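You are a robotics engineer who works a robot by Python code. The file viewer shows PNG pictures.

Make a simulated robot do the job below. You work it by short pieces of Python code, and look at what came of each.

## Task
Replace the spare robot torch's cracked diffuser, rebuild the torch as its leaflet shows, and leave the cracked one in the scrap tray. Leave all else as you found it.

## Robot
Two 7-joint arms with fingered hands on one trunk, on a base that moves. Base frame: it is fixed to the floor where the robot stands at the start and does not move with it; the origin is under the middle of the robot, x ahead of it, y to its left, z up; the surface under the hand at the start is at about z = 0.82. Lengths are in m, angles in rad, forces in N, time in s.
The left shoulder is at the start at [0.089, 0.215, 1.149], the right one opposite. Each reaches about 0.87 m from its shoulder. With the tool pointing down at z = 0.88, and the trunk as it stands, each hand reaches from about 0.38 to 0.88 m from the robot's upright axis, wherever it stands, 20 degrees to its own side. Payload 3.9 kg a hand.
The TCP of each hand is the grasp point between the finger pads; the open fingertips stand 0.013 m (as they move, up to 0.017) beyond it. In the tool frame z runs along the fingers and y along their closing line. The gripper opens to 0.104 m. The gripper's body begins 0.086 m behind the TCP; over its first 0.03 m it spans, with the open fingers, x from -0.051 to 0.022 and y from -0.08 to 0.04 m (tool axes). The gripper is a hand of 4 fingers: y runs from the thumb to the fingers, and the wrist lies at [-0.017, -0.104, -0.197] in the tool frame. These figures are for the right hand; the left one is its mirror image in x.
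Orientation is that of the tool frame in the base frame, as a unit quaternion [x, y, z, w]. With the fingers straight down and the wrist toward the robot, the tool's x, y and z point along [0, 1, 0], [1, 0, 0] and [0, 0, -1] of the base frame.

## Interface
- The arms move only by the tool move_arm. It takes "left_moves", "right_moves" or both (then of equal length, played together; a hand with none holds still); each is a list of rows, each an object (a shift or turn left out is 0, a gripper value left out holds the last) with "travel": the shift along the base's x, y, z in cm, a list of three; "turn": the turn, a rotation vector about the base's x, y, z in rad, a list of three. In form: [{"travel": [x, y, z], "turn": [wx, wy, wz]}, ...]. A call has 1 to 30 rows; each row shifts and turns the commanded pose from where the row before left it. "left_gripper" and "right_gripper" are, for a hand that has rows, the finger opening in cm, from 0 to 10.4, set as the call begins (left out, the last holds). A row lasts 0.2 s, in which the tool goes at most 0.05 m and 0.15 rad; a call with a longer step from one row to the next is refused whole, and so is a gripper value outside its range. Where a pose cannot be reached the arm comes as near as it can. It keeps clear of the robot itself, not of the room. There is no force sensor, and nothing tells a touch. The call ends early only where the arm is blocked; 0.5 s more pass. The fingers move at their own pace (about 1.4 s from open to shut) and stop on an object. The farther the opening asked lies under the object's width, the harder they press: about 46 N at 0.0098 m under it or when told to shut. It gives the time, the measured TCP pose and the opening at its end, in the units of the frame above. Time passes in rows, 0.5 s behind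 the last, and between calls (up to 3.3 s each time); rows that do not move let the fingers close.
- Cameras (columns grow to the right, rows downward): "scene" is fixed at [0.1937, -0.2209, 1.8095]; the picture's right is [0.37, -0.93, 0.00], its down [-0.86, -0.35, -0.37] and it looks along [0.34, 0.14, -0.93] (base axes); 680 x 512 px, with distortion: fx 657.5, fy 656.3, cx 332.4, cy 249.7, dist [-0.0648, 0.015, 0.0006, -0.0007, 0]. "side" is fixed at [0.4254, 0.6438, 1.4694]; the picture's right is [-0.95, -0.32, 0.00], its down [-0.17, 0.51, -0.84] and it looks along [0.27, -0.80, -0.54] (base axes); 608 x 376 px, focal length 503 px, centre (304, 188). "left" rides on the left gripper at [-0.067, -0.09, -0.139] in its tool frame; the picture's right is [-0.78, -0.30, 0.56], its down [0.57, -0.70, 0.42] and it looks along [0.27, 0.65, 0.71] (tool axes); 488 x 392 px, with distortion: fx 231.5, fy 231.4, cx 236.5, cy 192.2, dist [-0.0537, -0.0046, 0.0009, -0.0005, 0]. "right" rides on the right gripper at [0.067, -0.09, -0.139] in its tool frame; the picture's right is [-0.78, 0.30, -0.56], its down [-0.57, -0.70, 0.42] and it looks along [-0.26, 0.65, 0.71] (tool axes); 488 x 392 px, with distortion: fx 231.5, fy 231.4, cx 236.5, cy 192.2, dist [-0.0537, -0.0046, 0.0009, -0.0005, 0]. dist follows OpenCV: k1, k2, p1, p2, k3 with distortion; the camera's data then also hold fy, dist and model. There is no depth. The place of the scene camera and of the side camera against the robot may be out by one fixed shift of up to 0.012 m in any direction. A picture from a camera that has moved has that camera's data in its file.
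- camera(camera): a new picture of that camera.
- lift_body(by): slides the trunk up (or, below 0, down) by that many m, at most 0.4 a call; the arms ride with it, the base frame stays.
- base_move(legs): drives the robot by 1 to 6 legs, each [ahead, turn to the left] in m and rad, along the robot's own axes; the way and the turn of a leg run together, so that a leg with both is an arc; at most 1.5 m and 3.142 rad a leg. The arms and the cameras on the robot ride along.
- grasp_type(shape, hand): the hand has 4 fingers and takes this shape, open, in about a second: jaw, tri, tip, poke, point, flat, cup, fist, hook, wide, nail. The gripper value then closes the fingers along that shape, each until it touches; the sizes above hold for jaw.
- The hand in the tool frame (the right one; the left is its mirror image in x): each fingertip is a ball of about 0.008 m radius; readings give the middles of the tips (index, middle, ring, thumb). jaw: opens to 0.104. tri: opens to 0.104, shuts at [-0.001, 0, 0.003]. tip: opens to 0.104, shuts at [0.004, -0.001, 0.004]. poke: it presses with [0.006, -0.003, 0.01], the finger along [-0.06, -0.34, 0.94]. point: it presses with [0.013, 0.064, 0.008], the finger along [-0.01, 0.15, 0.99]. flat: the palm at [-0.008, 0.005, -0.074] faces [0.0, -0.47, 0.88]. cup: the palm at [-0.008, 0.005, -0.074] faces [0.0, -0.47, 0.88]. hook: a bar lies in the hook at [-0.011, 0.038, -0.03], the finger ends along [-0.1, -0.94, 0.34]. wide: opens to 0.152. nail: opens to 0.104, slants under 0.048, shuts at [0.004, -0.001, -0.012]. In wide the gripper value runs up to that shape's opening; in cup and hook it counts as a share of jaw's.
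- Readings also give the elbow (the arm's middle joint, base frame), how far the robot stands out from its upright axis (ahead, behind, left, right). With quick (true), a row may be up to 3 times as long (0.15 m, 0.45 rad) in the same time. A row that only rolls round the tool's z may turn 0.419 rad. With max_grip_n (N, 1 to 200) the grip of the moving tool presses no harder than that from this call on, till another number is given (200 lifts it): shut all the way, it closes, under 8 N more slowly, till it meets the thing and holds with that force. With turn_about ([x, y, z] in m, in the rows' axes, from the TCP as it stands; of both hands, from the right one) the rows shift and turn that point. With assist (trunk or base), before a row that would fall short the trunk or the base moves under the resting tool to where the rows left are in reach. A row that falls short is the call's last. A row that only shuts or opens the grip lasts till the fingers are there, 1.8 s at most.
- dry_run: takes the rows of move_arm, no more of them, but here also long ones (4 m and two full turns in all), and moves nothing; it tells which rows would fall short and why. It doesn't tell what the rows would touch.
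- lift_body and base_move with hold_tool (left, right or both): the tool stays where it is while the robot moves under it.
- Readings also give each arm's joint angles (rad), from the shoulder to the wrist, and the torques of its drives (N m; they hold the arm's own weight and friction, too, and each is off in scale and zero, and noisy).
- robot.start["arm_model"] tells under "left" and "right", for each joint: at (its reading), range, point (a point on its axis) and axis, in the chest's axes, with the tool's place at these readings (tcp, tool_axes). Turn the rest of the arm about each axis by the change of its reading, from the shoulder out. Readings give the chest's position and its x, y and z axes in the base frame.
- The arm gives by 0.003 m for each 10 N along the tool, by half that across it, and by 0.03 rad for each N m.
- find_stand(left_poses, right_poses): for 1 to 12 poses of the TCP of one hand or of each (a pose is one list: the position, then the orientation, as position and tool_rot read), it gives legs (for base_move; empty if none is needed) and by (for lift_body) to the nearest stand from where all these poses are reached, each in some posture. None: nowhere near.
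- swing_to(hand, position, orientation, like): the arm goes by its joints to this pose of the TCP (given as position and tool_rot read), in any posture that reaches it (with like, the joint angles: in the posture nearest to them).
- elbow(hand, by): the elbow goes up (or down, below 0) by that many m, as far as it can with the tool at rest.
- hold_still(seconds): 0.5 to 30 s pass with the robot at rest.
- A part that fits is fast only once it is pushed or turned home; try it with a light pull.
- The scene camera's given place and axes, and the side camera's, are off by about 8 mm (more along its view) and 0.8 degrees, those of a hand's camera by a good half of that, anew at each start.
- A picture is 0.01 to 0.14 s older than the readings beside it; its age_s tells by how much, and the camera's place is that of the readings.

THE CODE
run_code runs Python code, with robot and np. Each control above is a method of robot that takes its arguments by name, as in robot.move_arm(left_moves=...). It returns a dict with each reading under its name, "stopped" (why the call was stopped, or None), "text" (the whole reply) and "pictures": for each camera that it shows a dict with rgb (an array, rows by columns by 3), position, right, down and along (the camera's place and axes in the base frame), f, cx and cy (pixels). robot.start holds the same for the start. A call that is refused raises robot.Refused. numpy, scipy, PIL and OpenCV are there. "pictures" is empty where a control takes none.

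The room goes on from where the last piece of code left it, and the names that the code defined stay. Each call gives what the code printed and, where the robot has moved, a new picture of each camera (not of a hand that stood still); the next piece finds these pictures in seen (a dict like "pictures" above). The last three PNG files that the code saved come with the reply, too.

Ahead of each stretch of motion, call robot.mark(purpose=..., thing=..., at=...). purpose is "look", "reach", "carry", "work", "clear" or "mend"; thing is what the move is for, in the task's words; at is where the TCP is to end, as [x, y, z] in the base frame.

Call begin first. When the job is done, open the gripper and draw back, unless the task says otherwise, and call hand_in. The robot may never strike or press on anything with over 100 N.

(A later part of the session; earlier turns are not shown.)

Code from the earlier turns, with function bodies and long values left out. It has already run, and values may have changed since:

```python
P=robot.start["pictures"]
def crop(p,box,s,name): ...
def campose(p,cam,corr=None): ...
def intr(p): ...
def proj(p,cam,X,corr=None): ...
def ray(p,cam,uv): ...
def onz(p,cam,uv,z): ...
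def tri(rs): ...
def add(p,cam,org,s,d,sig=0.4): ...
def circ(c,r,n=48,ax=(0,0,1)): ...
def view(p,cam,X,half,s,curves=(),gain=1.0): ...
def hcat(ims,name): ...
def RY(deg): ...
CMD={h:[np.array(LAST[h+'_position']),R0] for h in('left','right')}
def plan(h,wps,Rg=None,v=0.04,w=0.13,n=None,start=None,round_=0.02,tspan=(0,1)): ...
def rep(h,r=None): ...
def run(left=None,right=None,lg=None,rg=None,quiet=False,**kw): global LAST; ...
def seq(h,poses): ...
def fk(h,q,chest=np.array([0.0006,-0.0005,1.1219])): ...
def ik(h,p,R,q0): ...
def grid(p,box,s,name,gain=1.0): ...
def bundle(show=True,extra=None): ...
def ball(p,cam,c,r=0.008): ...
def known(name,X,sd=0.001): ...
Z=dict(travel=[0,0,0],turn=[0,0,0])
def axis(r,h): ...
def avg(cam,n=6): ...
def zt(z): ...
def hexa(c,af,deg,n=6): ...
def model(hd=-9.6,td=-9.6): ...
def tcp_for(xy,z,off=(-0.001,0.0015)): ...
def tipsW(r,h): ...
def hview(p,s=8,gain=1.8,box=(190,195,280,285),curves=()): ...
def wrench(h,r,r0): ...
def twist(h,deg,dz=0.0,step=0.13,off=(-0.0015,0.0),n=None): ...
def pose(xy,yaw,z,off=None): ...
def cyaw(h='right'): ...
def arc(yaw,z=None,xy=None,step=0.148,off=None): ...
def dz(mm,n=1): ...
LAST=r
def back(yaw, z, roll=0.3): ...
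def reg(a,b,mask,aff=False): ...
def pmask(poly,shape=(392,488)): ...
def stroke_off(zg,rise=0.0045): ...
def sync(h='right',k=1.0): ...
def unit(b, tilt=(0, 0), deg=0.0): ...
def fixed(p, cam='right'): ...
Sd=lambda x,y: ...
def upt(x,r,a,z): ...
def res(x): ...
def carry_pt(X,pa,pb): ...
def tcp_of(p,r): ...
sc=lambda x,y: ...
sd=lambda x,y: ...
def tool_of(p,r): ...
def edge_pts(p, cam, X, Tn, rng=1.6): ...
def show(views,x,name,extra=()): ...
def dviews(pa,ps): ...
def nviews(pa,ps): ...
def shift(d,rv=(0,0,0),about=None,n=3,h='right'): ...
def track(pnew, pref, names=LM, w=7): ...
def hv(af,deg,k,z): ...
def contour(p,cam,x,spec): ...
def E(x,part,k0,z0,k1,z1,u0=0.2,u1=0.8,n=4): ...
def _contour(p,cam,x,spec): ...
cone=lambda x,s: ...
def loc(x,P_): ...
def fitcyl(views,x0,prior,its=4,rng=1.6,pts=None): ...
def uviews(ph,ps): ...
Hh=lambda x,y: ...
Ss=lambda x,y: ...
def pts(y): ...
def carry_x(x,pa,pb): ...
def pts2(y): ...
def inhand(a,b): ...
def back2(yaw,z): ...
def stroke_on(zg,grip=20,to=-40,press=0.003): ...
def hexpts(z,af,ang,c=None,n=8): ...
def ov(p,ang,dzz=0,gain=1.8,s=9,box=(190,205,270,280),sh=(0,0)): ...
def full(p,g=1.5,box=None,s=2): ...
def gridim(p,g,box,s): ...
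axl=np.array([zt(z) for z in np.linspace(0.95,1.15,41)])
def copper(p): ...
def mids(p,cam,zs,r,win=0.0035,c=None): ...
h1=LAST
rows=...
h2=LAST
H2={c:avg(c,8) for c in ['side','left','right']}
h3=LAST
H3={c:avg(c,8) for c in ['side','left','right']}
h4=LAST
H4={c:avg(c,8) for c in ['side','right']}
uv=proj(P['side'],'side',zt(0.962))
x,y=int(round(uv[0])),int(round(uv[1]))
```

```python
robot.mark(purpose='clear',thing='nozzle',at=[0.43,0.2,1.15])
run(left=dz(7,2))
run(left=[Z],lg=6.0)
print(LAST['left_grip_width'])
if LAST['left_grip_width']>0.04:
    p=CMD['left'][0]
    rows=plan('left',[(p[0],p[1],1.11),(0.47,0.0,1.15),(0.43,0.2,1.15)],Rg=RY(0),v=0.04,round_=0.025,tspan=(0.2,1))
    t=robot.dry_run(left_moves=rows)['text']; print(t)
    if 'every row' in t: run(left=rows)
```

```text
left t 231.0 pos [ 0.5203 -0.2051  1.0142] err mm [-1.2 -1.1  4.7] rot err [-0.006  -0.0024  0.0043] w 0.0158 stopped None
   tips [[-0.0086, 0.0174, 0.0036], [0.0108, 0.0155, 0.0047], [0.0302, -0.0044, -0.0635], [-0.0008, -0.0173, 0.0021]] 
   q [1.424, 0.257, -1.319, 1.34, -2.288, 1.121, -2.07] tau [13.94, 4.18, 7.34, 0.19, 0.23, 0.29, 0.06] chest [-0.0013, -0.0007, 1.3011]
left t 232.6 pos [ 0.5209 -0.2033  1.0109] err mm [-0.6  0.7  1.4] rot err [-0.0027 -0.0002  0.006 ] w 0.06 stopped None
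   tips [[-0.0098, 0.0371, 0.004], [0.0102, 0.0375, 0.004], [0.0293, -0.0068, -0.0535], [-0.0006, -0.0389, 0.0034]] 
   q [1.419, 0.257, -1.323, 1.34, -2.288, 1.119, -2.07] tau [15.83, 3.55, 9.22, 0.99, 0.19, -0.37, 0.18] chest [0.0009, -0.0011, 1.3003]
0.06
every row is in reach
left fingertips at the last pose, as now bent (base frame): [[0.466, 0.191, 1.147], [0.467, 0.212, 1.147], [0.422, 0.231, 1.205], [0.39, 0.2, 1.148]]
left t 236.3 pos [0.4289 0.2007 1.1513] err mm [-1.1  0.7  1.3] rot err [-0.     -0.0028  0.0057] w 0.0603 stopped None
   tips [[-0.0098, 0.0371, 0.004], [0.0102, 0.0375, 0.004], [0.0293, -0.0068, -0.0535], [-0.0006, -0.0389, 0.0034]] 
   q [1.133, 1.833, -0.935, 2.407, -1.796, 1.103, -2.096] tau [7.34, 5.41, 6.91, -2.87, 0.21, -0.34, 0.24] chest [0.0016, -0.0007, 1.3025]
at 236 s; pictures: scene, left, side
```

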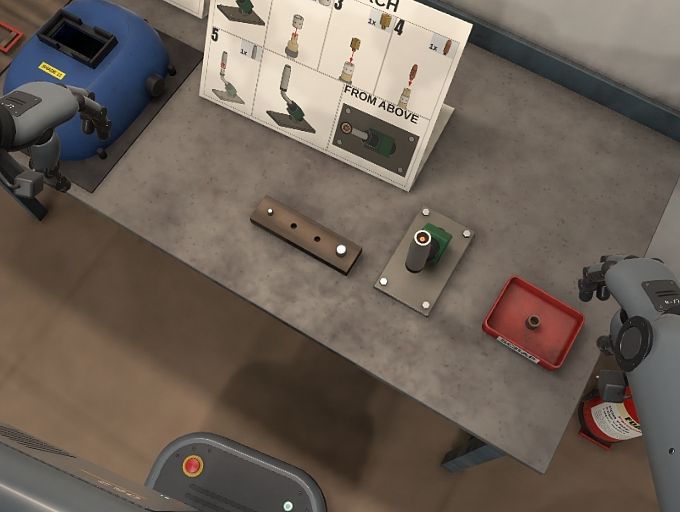

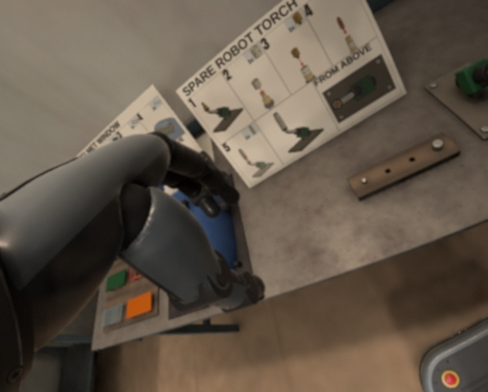

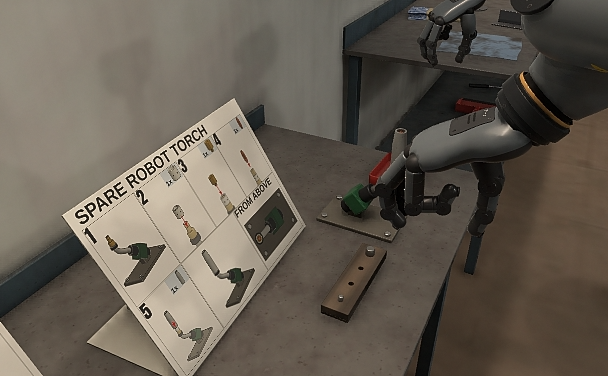

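```python
F={c:avg(c,6) for c in ['scene','side','right']}
hcat([full(P['scene'],1.1,None,1),full(F['scene'],1.1,None,1)],'a.png')
hcat([view(P['scene'],'scene',zt(1.02),(25,30),8,gain=1.2),view(F['scene'],'scene',zt(1.02),(25,30),8,gain=1.2),view(P['side'],'side',zt(1.035),(18,20),12,gain=1.4),view(F['side'],'side',zt(1.035),(18,20),12,gain=1.4)],'b.png')
hcat([view(F['scene'],'scene',(0.543,-0.406,0.835),(55,50),6,gain=1.3),view(F['right'],'right',zt(1.0),(40,50),6,gain=1.8)],'c.png')
```

```text
scene origin (395, 216) scale 8
scene origin (395, 216) scale 8
side origin (382, 116) scale 12
side origin (382, 116) scale 12
scene origin (477, 273) scale 6
right origin (73, 57) scale 6
at 236 s; pictures: a.png, b.png, c.png
```

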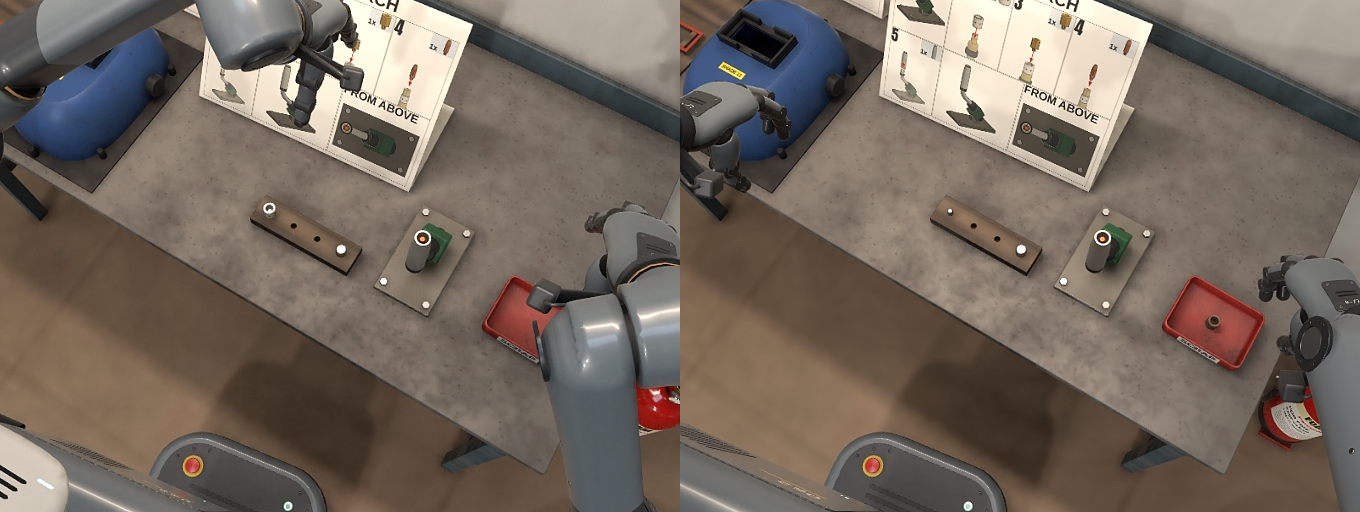

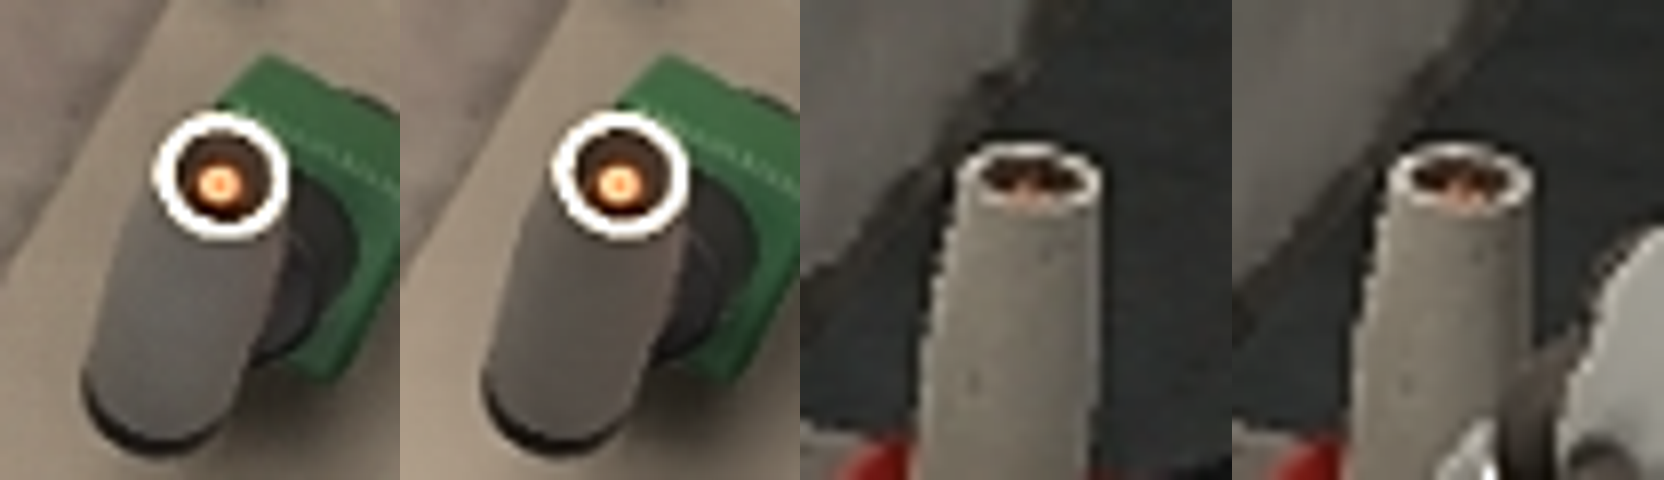

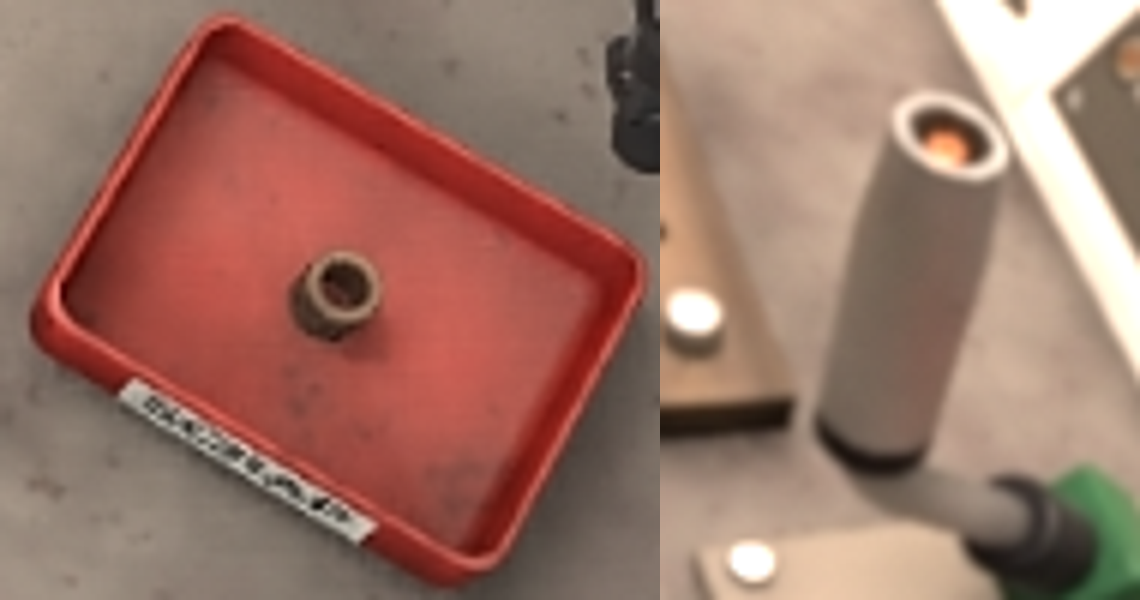

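Request:
hand_in()

```text
Handed in.
```

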